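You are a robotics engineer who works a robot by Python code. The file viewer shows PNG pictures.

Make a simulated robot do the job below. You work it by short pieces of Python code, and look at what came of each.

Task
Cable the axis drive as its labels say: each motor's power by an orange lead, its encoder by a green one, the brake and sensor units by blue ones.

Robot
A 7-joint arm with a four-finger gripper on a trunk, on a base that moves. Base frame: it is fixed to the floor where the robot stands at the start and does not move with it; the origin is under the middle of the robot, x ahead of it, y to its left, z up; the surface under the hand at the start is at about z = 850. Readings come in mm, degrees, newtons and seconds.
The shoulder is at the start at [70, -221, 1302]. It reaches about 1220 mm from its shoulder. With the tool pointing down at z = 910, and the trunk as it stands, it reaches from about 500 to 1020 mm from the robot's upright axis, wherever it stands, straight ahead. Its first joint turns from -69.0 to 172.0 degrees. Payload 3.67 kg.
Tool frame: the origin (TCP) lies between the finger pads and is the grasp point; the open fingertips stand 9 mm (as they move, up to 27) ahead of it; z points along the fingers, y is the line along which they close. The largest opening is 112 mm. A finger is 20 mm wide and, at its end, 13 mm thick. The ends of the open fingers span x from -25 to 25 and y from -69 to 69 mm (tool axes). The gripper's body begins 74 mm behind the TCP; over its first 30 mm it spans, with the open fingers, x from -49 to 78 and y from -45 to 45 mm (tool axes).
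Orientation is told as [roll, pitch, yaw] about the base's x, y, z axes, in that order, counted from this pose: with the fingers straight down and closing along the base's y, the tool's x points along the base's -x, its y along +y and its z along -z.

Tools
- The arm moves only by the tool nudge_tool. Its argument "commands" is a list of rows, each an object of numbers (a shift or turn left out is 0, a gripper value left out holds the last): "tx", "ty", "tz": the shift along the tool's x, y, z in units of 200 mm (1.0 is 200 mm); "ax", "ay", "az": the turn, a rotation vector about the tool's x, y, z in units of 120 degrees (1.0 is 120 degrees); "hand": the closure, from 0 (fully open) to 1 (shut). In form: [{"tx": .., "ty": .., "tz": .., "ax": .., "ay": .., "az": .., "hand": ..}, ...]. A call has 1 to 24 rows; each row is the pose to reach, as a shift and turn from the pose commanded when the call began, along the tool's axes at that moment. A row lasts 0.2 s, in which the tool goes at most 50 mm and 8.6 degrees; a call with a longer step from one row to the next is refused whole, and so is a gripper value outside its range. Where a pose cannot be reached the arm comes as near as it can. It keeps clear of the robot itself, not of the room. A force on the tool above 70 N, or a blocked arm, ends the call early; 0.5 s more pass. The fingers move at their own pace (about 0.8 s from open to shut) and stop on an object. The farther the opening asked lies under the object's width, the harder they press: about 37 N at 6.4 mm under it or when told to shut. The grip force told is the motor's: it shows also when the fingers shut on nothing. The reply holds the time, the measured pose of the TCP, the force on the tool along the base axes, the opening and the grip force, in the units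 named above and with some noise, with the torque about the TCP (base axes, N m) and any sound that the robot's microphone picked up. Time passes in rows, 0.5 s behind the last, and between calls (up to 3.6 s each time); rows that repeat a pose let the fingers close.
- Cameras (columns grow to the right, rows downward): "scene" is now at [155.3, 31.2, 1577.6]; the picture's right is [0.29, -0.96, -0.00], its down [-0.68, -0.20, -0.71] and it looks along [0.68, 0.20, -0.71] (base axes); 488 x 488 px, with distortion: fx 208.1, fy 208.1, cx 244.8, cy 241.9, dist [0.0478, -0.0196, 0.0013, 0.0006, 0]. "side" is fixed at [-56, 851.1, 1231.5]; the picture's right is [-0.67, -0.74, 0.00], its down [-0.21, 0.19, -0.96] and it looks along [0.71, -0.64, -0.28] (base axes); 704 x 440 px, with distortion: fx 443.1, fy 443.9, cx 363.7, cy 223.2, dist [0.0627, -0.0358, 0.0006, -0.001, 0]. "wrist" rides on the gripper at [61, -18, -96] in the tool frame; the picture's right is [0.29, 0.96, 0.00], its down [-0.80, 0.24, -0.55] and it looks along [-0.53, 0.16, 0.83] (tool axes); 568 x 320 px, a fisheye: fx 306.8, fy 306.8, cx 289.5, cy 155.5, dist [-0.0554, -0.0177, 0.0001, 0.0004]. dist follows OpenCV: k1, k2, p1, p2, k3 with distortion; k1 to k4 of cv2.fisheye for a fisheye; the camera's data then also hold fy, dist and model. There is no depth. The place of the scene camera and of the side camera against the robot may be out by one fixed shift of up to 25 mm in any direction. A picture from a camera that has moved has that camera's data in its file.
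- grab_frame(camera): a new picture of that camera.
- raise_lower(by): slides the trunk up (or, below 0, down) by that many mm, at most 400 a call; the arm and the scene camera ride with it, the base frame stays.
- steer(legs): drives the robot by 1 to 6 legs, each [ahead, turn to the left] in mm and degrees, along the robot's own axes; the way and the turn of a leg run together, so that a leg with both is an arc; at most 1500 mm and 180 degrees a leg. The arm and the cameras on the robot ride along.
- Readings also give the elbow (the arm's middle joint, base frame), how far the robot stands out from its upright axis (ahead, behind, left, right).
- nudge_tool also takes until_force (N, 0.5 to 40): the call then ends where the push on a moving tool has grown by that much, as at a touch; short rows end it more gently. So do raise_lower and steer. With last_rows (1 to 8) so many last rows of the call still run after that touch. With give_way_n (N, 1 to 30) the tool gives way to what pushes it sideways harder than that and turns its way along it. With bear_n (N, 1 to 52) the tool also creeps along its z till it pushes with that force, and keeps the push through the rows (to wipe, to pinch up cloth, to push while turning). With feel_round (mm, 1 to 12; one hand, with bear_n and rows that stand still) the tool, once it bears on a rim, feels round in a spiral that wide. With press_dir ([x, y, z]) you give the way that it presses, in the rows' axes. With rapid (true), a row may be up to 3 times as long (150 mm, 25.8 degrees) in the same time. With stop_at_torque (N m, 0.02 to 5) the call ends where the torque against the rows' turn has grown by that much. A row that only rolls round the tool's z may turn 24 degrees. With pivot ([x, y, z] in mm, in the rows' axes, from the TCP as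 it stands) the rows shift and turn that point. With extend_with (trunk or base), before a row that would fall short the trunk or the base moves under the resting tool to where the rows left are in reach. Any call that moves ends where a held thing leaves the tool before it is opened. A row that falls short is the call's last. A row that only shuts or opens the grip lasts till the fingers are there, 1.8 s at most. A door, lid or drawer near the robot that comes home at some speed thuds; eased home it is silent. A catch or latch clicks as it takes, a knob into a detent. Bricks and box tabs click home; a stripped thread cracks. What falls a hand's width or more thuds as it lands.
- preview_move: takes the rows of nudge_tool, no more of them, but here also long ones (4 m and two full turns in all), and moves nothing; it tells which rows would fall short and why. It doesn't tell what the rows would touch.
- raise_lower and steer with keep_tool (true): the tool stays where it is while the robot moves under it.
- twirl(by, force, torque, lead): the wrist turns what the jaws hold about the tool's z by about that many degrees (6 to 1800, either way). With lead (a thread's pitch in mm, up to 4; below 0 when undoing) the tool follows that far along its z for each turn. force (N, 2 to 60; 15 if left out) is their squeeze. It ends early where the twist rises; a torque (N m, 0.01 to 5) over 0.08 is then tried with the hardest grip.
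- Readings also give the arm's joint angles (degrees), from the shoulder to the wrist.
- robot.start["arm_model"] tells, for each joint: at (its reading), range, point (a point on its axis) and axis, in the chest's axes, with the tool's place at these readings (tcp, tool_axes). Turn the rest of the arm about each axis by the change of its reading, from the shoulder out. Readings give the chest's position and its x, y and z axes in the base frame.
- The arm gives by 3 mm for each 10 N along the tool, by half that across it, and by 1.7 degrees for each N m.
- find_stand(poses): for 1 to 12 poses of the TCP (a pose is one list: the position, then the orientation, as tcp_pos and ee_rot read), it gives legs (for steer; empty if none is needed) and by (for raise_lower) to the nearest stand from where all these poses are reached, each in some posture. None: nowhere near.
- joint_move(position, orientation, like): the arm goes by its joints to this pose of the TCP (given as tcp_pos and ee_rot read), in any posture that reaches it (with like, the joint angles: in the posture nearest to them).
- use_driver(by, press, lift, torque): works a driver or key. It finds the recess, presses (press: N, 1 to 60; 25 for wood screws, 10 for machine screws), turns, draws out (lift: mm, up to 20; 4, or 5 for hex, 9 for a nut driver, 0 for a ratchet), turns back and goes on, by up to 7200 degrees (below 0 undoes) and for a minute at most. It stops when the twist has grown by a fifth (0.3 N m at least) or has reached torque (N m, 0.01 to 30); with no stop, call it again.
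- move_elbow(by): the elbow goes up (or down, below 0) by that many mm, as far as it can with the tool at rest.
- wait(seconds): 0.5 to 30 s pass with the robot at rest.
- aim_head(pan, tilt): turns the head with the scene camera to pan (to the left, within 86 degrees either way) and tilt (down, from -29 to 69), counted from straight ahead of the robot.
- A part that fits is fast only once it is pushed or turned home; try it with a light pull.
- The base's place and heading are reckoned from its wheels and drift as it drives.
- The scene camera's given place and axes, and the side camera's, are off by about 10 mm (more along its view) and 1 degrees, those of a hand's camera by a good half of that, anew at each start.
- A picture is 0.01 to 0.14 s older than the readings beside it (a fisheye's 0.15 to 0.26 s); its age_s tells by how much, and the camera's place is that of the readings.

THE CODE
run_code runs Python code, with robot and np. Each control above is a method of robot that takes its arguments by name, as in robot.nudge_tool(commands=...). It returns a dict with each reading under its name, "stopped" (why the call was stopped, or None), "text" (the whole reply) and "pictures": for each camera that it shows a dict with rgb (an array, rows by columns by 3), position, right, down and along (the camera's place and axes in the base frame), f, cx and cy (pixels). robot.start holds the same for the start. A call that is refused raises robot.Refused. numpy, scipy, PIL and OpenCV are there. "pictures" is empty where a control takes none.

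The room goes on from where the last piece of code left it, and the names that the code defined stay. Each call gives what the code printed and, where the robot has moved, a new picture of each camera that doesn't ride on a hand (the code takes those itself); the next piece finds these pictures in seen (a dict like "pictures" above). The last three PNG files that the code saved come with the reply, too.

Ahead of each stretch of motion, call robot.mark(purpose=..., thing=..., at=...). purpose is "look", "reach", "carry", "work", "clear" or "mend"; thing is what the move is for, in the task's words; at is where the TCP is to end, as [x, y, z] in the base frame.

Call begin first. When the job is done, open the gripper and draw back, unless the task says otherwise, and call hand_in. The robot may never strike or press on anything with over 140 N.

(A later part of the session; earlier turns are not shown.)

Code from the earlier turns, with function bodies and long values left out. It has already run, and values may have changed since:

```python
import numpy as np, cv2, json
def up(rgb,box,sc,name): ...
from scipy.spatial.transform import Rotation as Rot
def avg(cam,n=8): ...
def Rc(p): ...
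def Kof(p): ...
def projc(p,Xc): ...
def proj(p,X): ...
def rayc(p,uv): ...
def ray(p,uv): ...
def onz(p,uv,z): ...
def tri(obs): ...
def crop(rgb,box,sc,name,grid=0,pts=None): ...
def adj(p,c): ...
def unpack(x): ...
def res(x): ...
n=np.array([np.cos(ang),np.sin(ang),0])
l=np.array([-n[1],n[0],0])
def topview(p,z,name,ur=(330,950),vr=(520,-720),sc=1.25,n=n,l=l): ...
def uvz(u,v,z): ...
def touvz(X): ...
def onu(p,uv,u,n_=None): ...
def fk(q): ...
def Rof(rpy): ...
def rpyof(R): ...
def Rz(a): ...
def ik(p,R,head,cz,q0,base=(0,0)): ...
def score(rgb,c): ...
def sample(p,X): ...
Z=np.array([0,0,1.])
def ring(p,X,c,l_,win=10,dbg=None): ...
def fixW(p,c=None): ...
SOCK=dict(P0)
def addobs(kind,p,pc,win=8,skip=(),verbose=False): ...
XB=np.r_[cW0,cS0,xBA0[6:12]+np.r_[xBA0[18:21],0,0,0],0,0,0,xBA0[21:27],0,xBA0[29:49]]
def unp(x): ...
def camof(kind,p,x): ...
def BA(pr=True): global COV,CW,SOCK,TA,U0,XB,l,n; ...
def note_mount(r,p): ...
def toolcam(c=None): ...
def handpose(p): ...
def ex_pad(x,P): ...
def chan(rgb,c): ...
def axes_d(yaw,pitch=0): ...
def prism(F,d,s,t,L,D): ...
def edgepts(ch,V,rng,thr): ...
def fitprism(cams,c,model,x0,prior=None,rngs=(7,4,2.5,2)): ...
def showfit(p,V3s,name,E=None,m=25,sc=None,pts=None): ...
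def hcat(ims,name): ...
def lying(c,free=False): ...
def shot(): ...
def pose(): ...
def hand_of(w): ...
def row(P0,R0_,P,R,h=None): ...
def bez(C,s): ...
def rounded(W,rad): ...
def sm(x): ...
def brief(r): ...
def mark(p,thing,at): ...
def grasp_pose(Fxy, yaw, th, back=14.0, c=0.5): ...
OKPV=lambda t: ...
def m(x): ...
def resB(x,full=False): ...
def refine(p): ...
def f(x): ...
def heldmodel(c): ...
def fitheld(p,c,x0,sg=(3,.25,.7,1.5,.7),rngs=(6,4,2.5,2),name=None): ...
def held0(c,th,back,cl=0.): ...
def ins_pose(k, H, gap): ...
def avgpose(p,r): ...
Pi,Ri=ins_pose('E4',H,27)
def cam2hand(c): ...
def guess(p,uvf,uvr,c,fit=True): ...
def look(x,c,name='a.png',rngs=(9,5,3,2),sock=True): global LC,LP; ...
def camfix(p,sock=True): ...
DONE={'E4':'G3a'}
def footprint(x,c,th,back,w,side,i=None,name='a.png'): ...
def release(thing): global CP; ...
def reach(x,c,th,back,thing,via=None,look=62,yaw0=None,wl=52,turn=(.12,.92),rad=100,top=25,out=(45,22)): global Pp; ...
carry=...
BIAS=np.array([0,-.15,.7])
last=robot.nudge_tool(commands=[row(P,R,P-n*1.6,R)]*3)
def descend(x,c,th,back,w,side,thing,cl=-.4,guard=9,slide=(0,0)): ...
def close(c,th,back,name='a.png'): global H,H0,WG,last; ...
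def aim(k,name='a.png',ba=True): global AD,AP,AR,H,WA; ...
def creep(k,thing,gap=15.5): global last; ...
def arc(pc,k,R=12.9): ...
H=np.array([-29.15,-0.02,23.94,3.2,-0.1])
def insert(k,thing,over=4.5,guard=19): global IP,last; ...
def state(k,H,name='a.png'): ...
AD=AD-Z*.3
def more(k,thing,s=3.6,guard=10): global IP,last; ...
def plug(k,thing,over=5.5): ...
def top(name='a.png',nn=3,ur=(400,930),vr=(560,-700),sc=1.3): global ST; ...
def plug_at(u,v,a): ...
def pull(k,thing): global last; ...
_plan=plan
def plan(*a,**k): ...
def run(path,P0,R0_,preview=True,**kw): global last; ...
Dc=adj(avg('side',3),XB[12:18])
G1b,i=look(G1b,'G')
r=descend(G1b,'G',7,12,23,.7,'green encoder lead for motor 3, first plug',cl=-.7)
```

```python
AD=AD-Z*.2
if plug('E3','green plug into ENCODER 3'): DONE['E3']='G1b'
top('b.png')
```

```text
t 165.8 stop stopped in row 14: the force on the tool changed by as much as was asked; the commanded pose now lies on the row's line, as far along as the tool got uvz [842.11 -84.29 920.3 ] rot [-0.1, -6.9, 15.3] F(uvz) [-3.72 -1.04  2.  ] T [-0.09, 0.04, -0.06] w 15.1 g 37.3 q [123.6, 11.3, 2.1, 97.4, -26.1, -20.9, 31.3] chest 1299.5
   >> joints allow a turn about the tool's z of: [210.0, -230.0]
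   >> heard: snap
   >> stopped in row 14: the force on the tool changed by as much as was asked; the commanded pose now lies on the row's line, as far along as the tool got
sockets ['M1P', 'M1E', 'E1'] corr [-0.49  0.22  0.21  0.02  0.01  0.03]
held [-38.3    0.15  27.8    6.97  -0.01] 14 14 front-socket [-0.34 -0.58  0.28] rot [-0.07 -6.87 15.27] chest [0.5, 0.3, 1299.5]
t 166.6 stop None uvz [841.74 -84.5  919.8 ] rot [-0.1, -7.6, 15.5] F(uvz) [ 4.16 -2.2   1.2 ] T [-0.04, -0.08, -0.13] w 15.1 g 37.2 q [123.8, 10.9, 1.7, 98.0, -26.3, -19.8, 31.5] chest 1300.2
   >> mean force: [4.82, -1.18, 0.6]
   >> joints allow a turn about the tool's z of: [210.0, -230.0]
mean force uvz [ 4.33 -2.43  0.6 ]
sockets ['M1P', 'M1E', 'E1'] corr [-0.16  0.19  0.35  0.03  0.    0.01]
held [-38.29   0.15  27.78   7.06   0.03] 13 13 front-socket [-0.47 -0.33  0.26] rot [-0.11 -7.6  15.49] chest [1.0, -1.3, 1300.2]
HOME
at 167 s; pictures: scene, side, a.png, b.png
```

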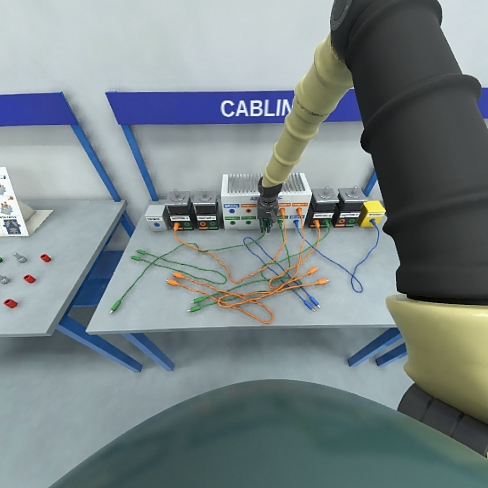

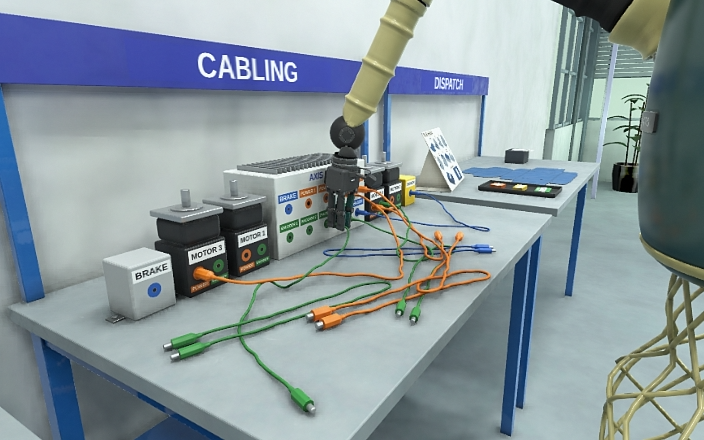

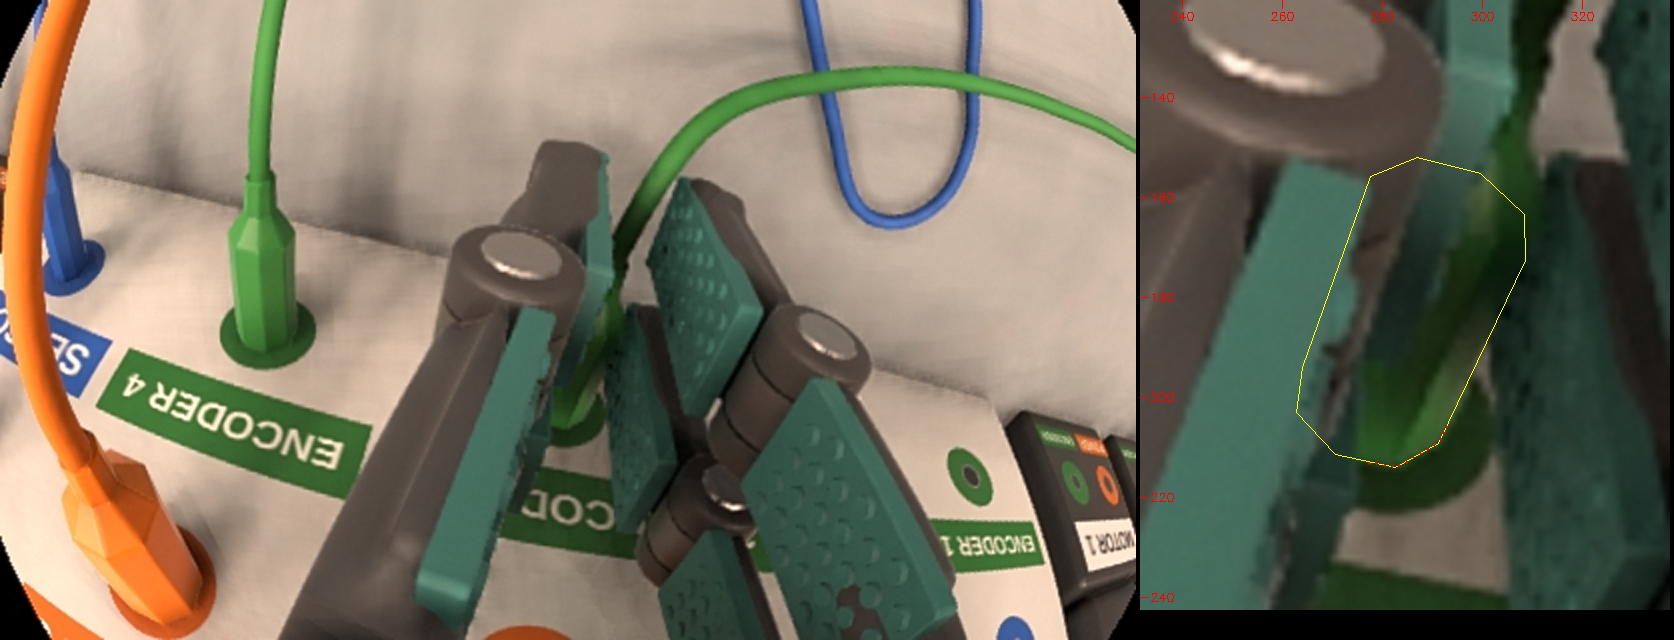

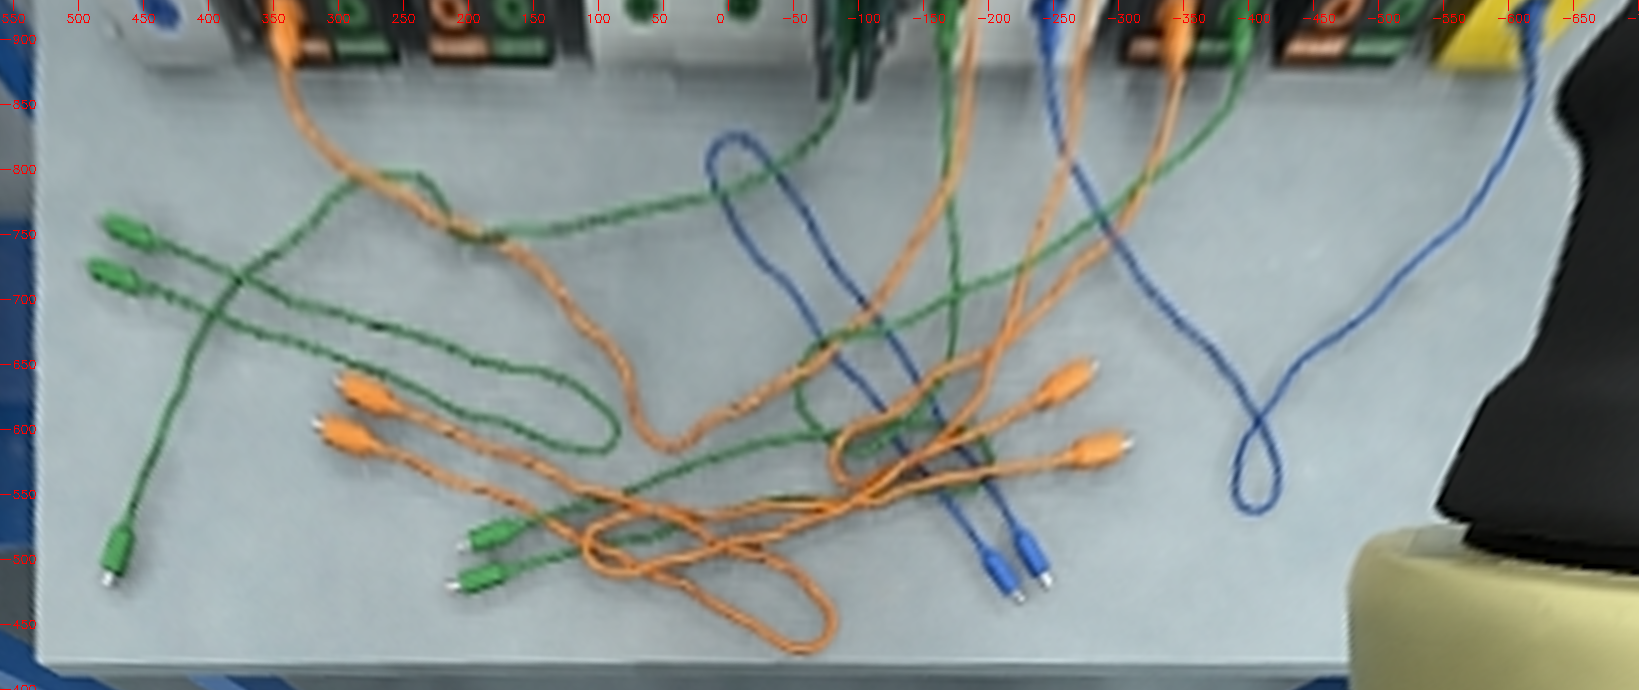

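```python
Dc=adj(avg('side',3),XB[12:18])
G2a=guess(Dc,(171,344),(193,336),'G');G2b=guess(Dc,(179,353.5),(201,344.5),'G')
release('green plug in ENCODER 3')
reach(G2a,'G',7,12,'green encoder lead for motor 2, first plug',out=(60,45),top=35,via=[uvz(755,200,1000)],turn=(.1,.95))
G2a,i=look(G2a,'G');footprint(G2a,'G',7,12,23,0)
```

```text
guess [757.27 473.17] 72.22170445977345 29 23
guess [722.66 484.92] 72.98034916795046 39 38
t 169.8 stop None uvz [833.7  -82.05 945.4 ] rot [0.0, -7.0, 15.9] F(uvz) [ 0.04  0.51 -0.8 ] T [0.0, 0.0, -0.05] w 25.8 g 0.0 q [126.6, 11.2, 2.0, 99.7, -26.0, -21.3, 30.8] chest 1300.2
   >> joints allow a turn about the tool's z of: [210.0, -230.0]
t 174.0 stop None uvz [747.43 435.44 942.3 ] rot [-0.3, -7.2, 87.5] F(uvz) [ 0.5  -0.45 -0.7 ] T [-0.01, 0.02, 0.01] w 51.9 g 0.1 q [109.9, -12.1, 35.0, 68.3, -37.6, -43.8, -6.2] chest 1298.5
   >> joints allow a turn about the tool's z of: [200.0, -180.0]
sockets ['UB'] corr [-0.45  0.33 -0.14  0.01  0.02  0.02]
plug [758.71 474.75] 66.7 moved [ 0.97  1.9  -5.49] 85 80
at 174 s; pictures: scene, side, a.png
```

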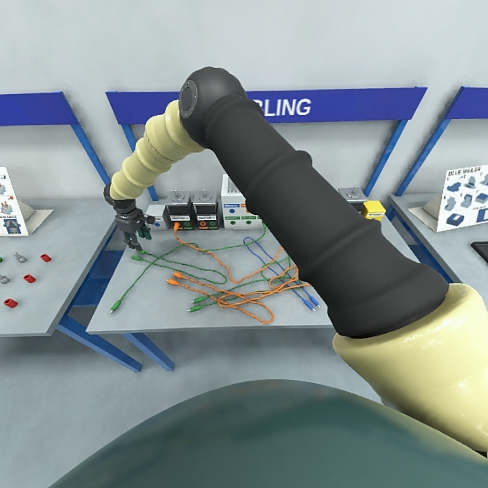

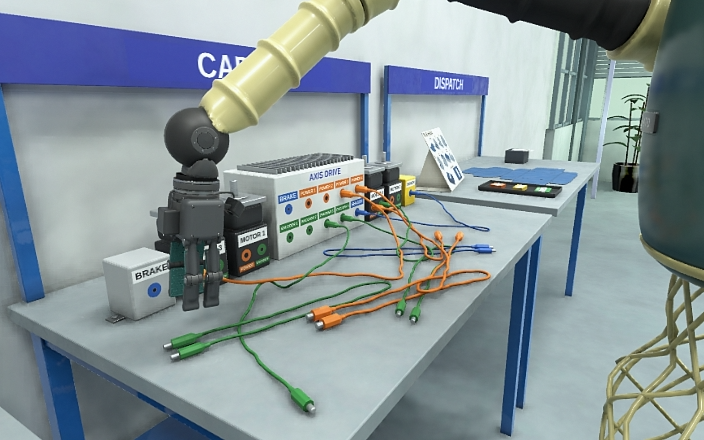

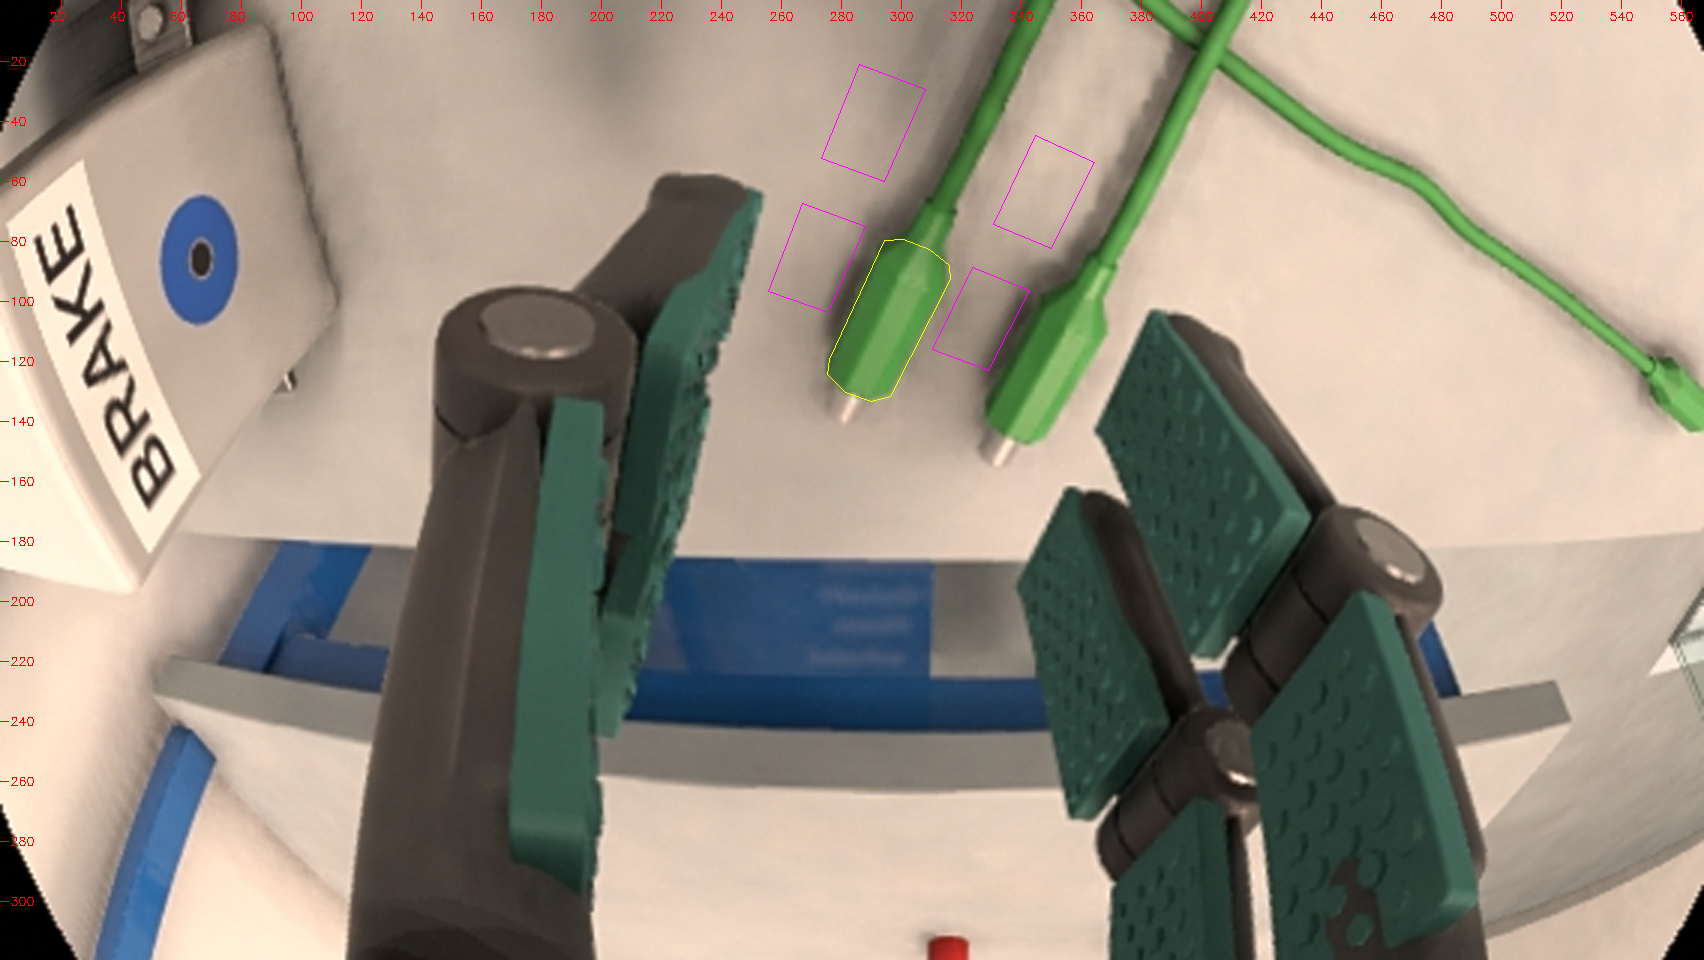

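```python
addobs('W',LP,fixW(LP),win=5,skip=list(DONE))
G2b=guess(LC,(338,141),(358,102),'G')
r=descend(G2a,'G',7,12,23,-1,'green encoder lead for motor 2, first plug',cl=-.5)
if not r['stopped'] and close('G',7,12,'b.png'):
    carry('E2','green encoder lead to ENCODER 2',lift=(0,-50,190),via=[uvz(745,60,1110)],app=(45,35),turn=(.1,.8),rad=140,vmax=42)
    aim('E2')
```

```text
guess [724.8  486.45] 69.06157198924977 82 67
t 177.1 stop None uvz [743.81 436.24 879.7 ] rot [0.0, -7.0, 82.6] F(uvz) [0.19 0.67 0.4 ] T [-0.02, 0.01, 0.01] w 22.4 g 0.2 q [105.6, -14.5, 31.4, 65.9, -36.8, -40.4, -1.6] chest 1298.5
   >> joints allow a turn about the tool's z of: [190.0, -180.0]
z err -0.04249814010086084
t 177.6 stop None uvz [743.98 436.09 879.5 ] rot [0.0, -7.0, 82.6] F(uvz) [-0.19 -0.67  0.  ] T [0.0, -0.06, -0.01] w 15.0 g 37.3 q [105.6, -14.5, 31.4, 65.9, -36.8, -40.4, -1.6] chest 1298.5
   >> mean force: [0.13, 0.11, 0.56]
   >> joints allow a turn about the tool's z of: [190.0, -180.0]
held [-38.69   0.01  27.84   7.48  -0.2 ] expected [-37.02   0.    27.96   7.     0.  ] 26 26
t 182.1 stop None uvz [816.43  -8.82 920.9 ] rot [0.2, -7.3, 15.7] F(uvz) [ 0.12  0.07 -0.1 ] T [-0.02, -0.02, -0.02] w 15.0 g 37.0 q [123.8, 5.2, 4.7, 99.0, -26.1, -19.6, 37.8] chest 1300.5
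   >> joints allow a turn about the tool's z of: [200.0, -240.0]
sockets ['M1P', 'M1E', 'P2'] corr [ 1.61 -0.28  1.04  0.03 -0.04 -0.07]
held [-38.78   0.07  27.81   7.16  -0.04] change [-0.09  0.06 -0.03 -0.32  0.16] 17 17 arc (array([-0.07,  0.08]), 51, 51)
to go (u,v,z) [23.33  0.79 -2.64] rot [ 0.1  -7.32 15.56] want [ 0.   -7.16 15.61]
at 182 s; pictures: scene, side, b.png, a.png
```

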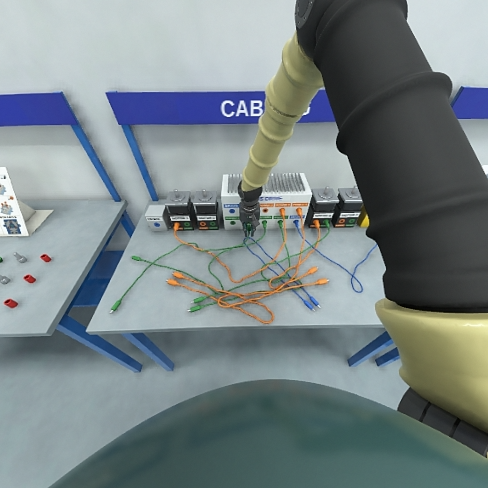

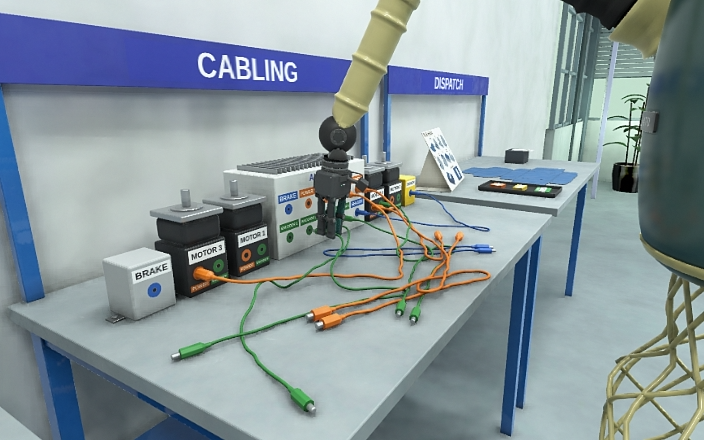

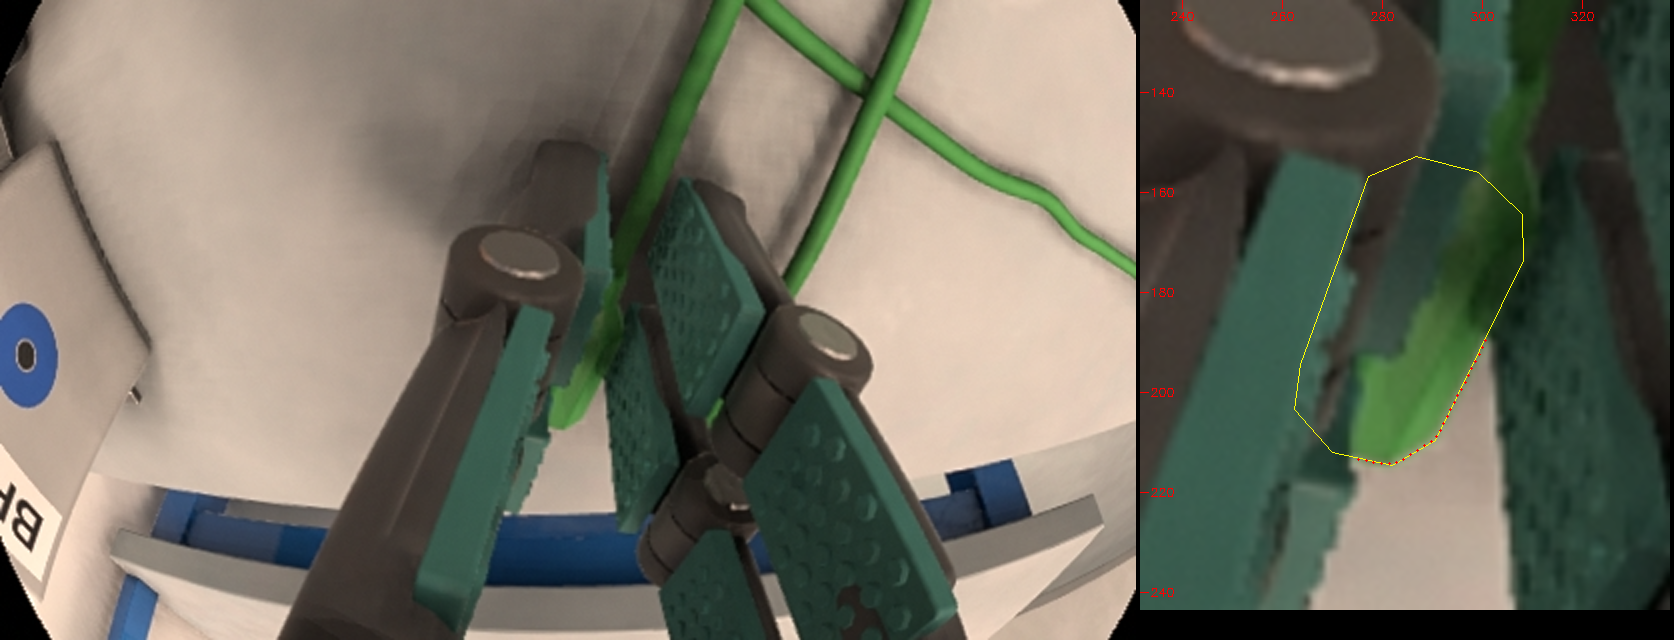

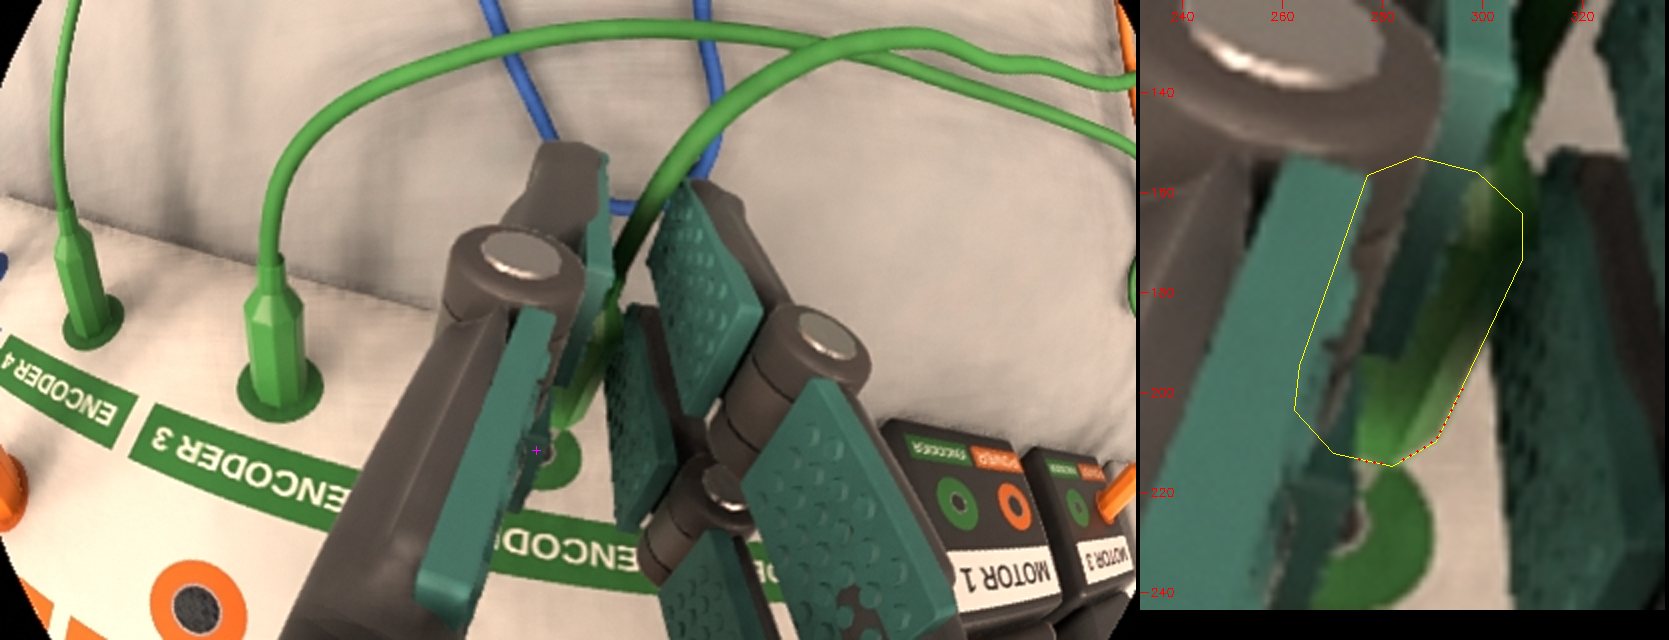

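```python
if plug('E2','green plug into ENCODER 2'): DONE['E2']='G2a'
top('b.png')
```

```text
t 184.6 stop stopped in row 10: the force on the tool changed by as much as was asked; the commanded pose now lies on the row's line, as far along as the tool got uvz [829.81  -8.36 919.6 ] rot [-0.2, -6.4, 15.7] F(uvz) [-3.85  0.35  0.4 ] T [0.01, 0.04, 0.03] w 15.0 g 36.9 q [122.7, 6.1, 5.5, 96.5, -25.7, -22.1, 36.6] chest 1300.4
   >> joints allow a turn about the tool's z of: [200.0, -240.0]
   >> stopped in row 10: the force on the tool changed by as much as was asked; the commanded pose now lies on the row's line, as far along as the tool got
sockets ['M3E', 'M1P', 'M1E', 'P2'] corr [-0.47  0.26 -0.11  0.06  0.03  0.03]
held [-38.84   0.04  27.86   7.36  -0.05] 14 14 front-socket [-12.42   1.12  -0.53] rot [-0.04 -6.39 15.72] chest [-0.1, 0.1, 1300.4]
NOT HOME
at 185 s; pictures: scene, side, a.png, b.png
```

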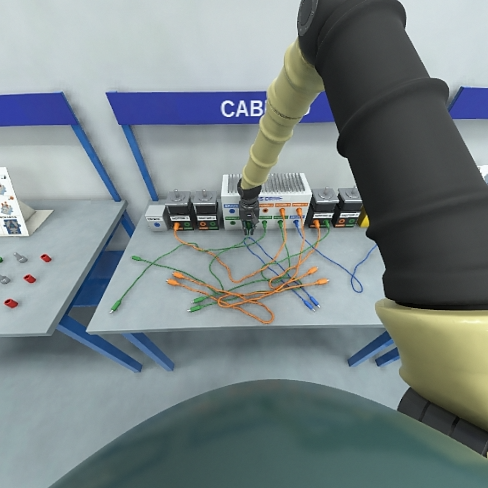

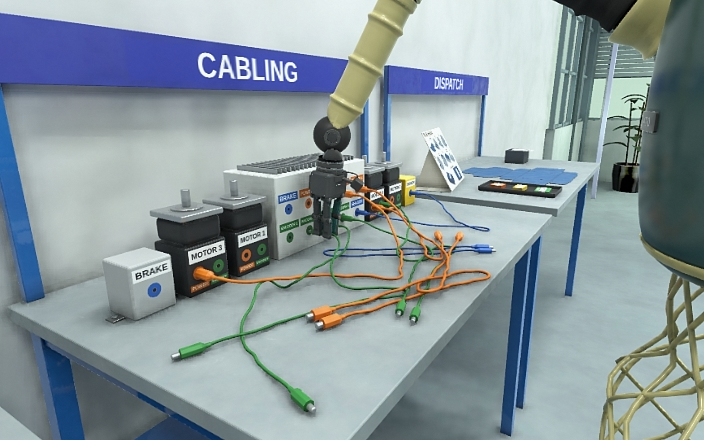

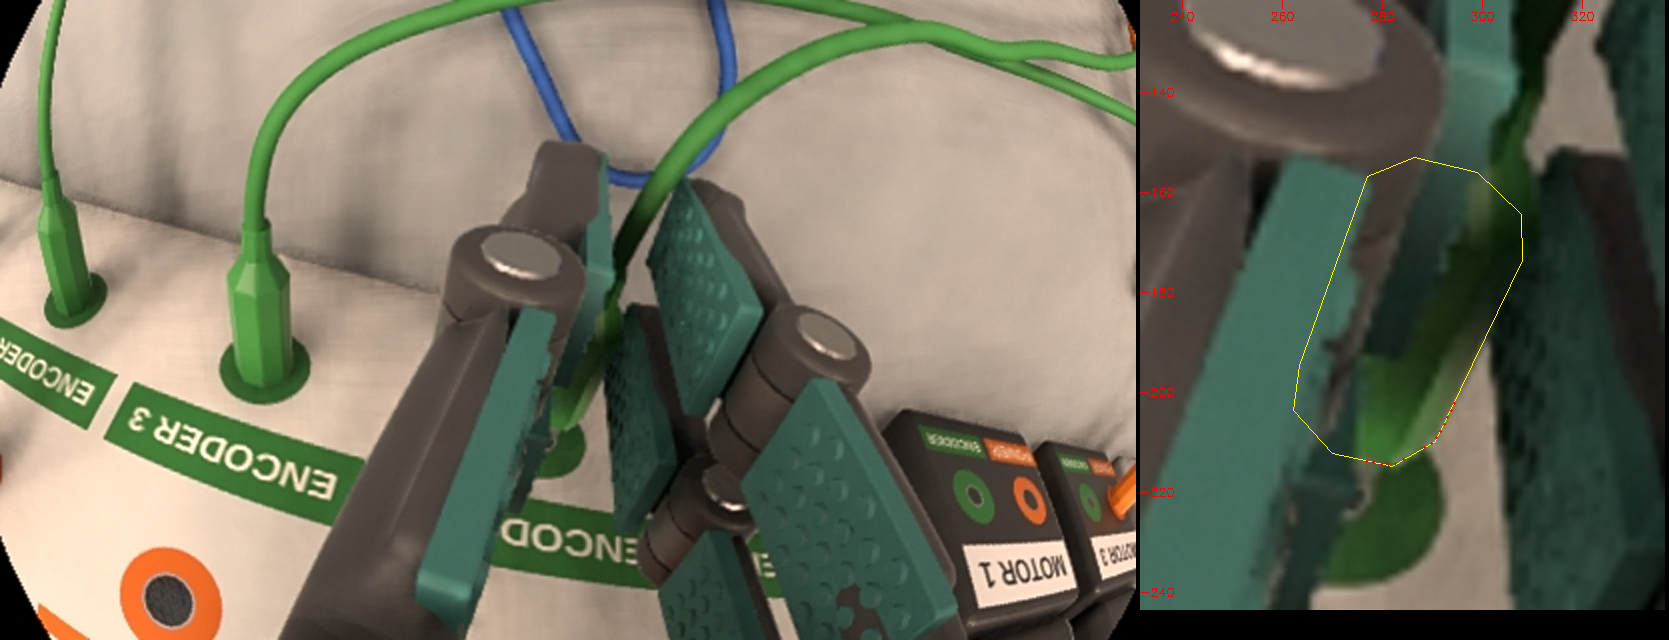

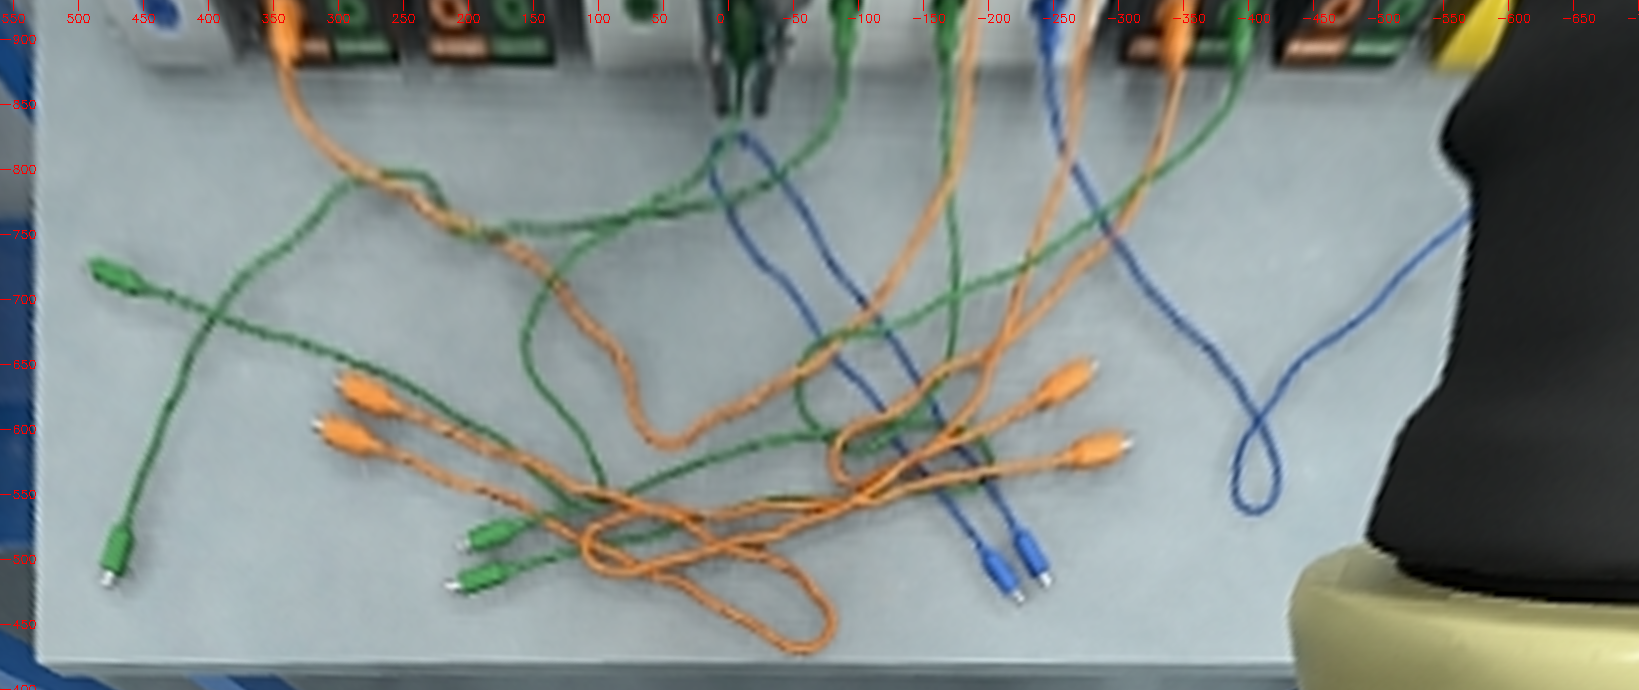

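```python
def retry(k,thing,zk=.6):
    global last
    P,R,F=IP;e=SOCK[k]+uvz(*BIAS)-F;lat=l*(e@l)+Z*(e@Z)*zk
    mark('mend',thing,P-n*2+lat)
    last=robot.nudge_tool(commands=[row(P,R,P-n*2,R),row(P,R,P-n*2.8+lat,R)]);brief(last)
    aim(k,ba=False)
retry('E2','green plug at the rim of ENCODER 2')
```

```text
t 185.5 stop None uvz [827.87  -9.38 919.4 ] rot [0.0, -7.4, 15.7] F(uvz) [-0.41  0.01 -1.  ] T [0.04, -0.04, -0.02] w 15.0 g 36.8 q [123.1, 5.4, 4.8, 97.4, -25.9, -20.4, 37.1] chest 1300.5
   >> joints allow a turn about the tool's z of: [200.0, -240.0]
sockets ['M3E', 'M1P', 'M1E', 'P2'] corr [-0.08  0.29 -0.07  0.01  0.01  0.03]
held [-38.92   0.04  27.86   7.1   -0.03] change [-0.14 -0.04  0.05 -0.06  0.01] 15 15 arc None
to go (u,v,z) [13.03 -0.19 -0.11] rot [-0.03 -7.44 15.71] want [ 0.  -7.1 15.6]
at 186 s; pictures: scene, side, a.png
```

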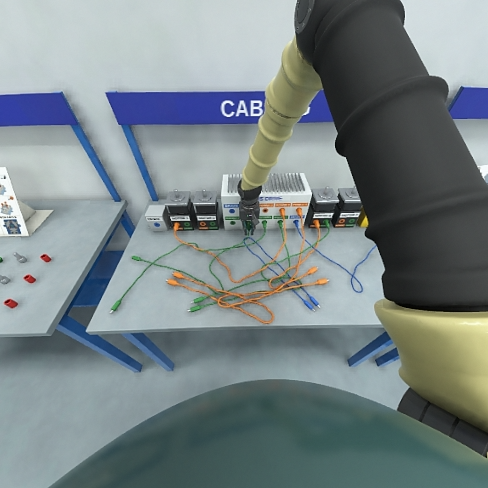

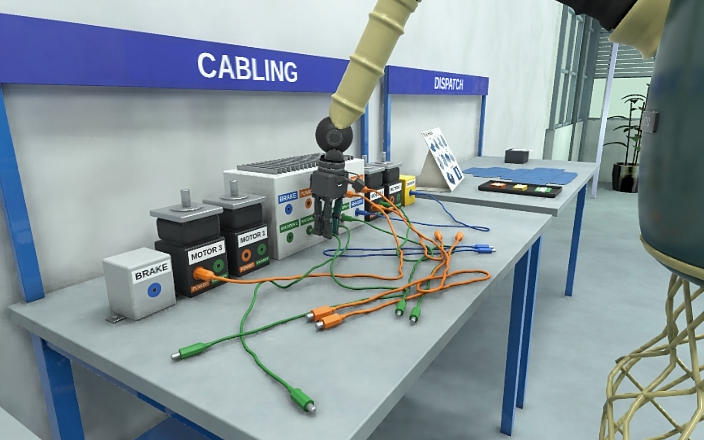

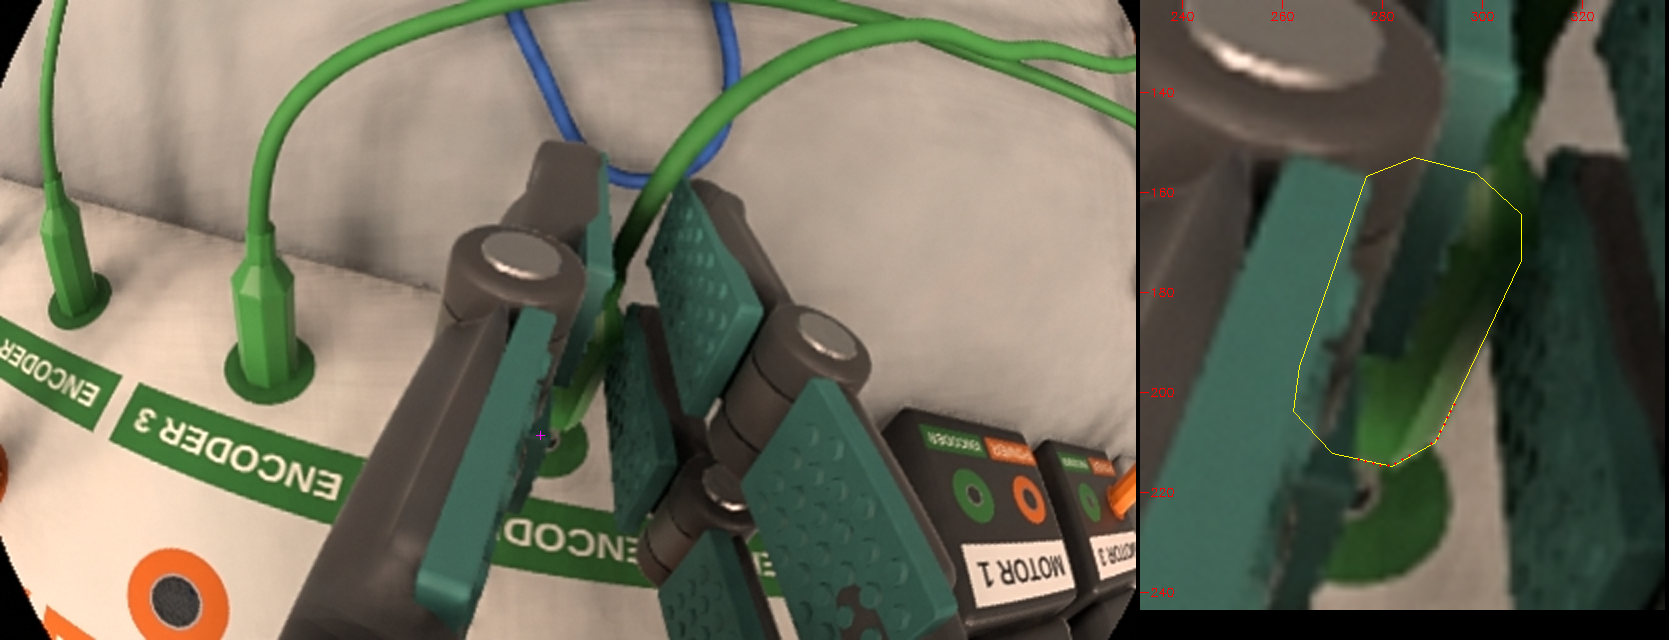

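```python
if plug('E2','green plug into ENCODER 2'): DONE['E2']='G2a'
```

```text
t 187.9 stop None uvz [840.6   -8.77 920.5 ] rot [-0.1, -6.8, 15.8] F(uvz) [-16.51   0.35   1.6 ] T [-0.03, 0.2, 0.01] w 15.0 g 36.7 q [122.2, 6.4, 5.5, 94.9, -25.6, -22.8, 35.9] chest 1299.4
   >> joints allow a turn about the tool's z of: [200.0, -240.0]
   >> heard: snap
sockets ['M3E', 'M1P', 'M1E', 'P2'] corr [ 0.24 -0.21  0.14 -0.02 -0.02 -0.01]
held [-38.7    0.09  27.74   7.36  -0.12] 15 15 front-socket [-0.73  0.02  1.1 ] rot [-0.1  -6.84 15.76] chest [-1.5, 0.0, 1299.4]
t 188.8 stop None uvz [841.89 -10.48 920.4 ] rot [0.1, -7.6, 15.6] F(uvz) [ 8.84 -1.43 -3.4 ] T [-0.03, -0.1, -0.07] w 15.0 g 37.2 q [122.7, 5.7, 4.9, 95.8, -25.6, -21.3, 36.5] chest 1300.5
   >> mean force: [8.01, 1.2, -2.81]
   >> joints allow a turn about the tool's z of: [200.0, -240.0]
mean force uvz [ 8.04 -0.99 -2.81]
sockets ['P2'] corr [ 0.13  0.26  0.59 -0.   -0.02  0.01]
held [-38.81   0.05  27.83   7.27  -0.04] 15 15 front-socket [-0.39 -0.24  0.89] rot [ 0.01 -7.62 15.65] chest [1.4, 0.8, 1300.5]
HOME
at 189 s; pictures: scene, side, a.png
```

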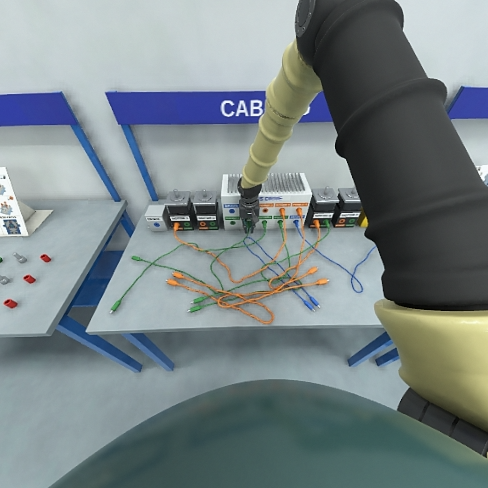

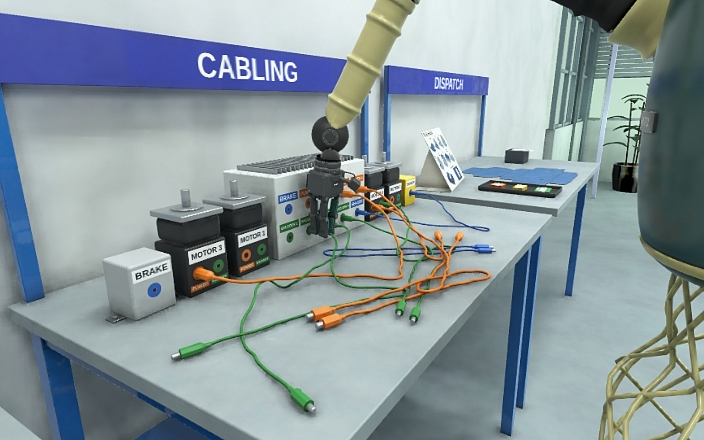

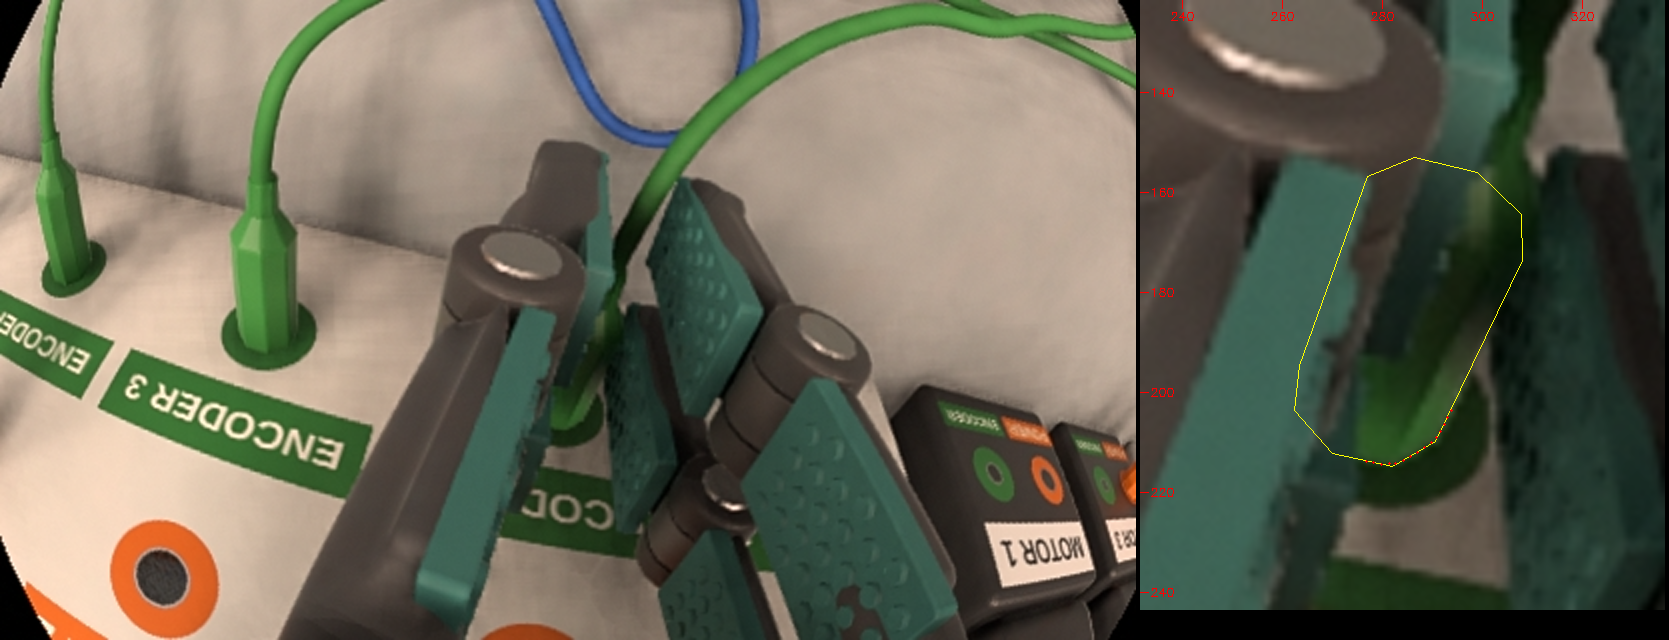

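```python
def carry(k,thing,via=None,lift=(0,0,55),yaw0=None,turn=(.12,.85),rad=60,vmax=40,gap=23,app=(30,10)):
    global Pi
    P0,Rn=avgpose(WG,last);Pi,Ri=ins_pose(k,H,gap);Pi=Pi+Z*1.0
    V=[P0+uvz(*lift)]+(list(via) if via is not None else [])+[Pi-n*app[0]+Z*app[1]]
    f=1.
    while True:
        path=_plan(P0,Rn,V,Pi,rpyof(Ri),yaw0=yaw0,turn=turn,rad=rad,vmax=vmax*f,wmax=8*f,acc=12*f)
        if len(path)<=23:break
        f*=1.03
    a,b=path[-2],path[-1]
    path=path[:-1]+[(b[0]+(a[0]-b[0])*.15,b[1],None),b]
    mark('carry',thing,Pi);return run(path,P0,Rn)
Dc=adj(avg('side',3),XB[12:18]);print(touvz([*G2b[:2],0]));G2b=guess(Dc,(179,354.5),(201,345.5),'G');G2b[2]-=3
release('green plug in ENCODER 2')
reach(G2b,'G',7,12,'green encoder lead for motor 2, second plug',out=(60,45),top=35,via=[uvz(740,220,1000)],turn=(.1,.95))
G2b,i=look(G2b,'G');footprint(G2b,'G',7,12,23,0)
```

```text
[[724.71 486.57   0.  ]]
guess [722.54 484.21] 71.27320604097797 37 36
t 191.3 stop None uvz [830.95 -10.24 946.1 ] rot [0.0, -7.2, 15.6] F(uvz) [ 0.57 -0.57  0.3 ] T [0.0, 0.04, 0.0] w 25.5 g 0.0 q [125.4, 6.0, 5.2, 97.8, -25.0, -22.6, 36.1] chest 1300.6
   >> joints allow a turn about the tool's z of: [200.0, -240.0]
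t 194.7 stop None uvz [708.6  446.99 943.  ] rot [-0.1, -7.1, 83.9] F(uvz) [-0.6   0.06  0.2 ] T [0.02, 0.01, 0.01] w 52.1 g 0.2 q [112.1, -14.2, 34.9, 72.3, -37.9, -41.4, 1.4] chest 1300.1
   >> joints allow a turn about the tool's z of: [180.0, -190.0]
sockets ['UB'] corr [ 0.56  0.02  1.25  0.02 -0.05 -0.01]
plug [723.81 486.16] 68.6 moved [0.7  2.22 0.33] 85 79
at 195 s; pictures: scene, side, a.png
```

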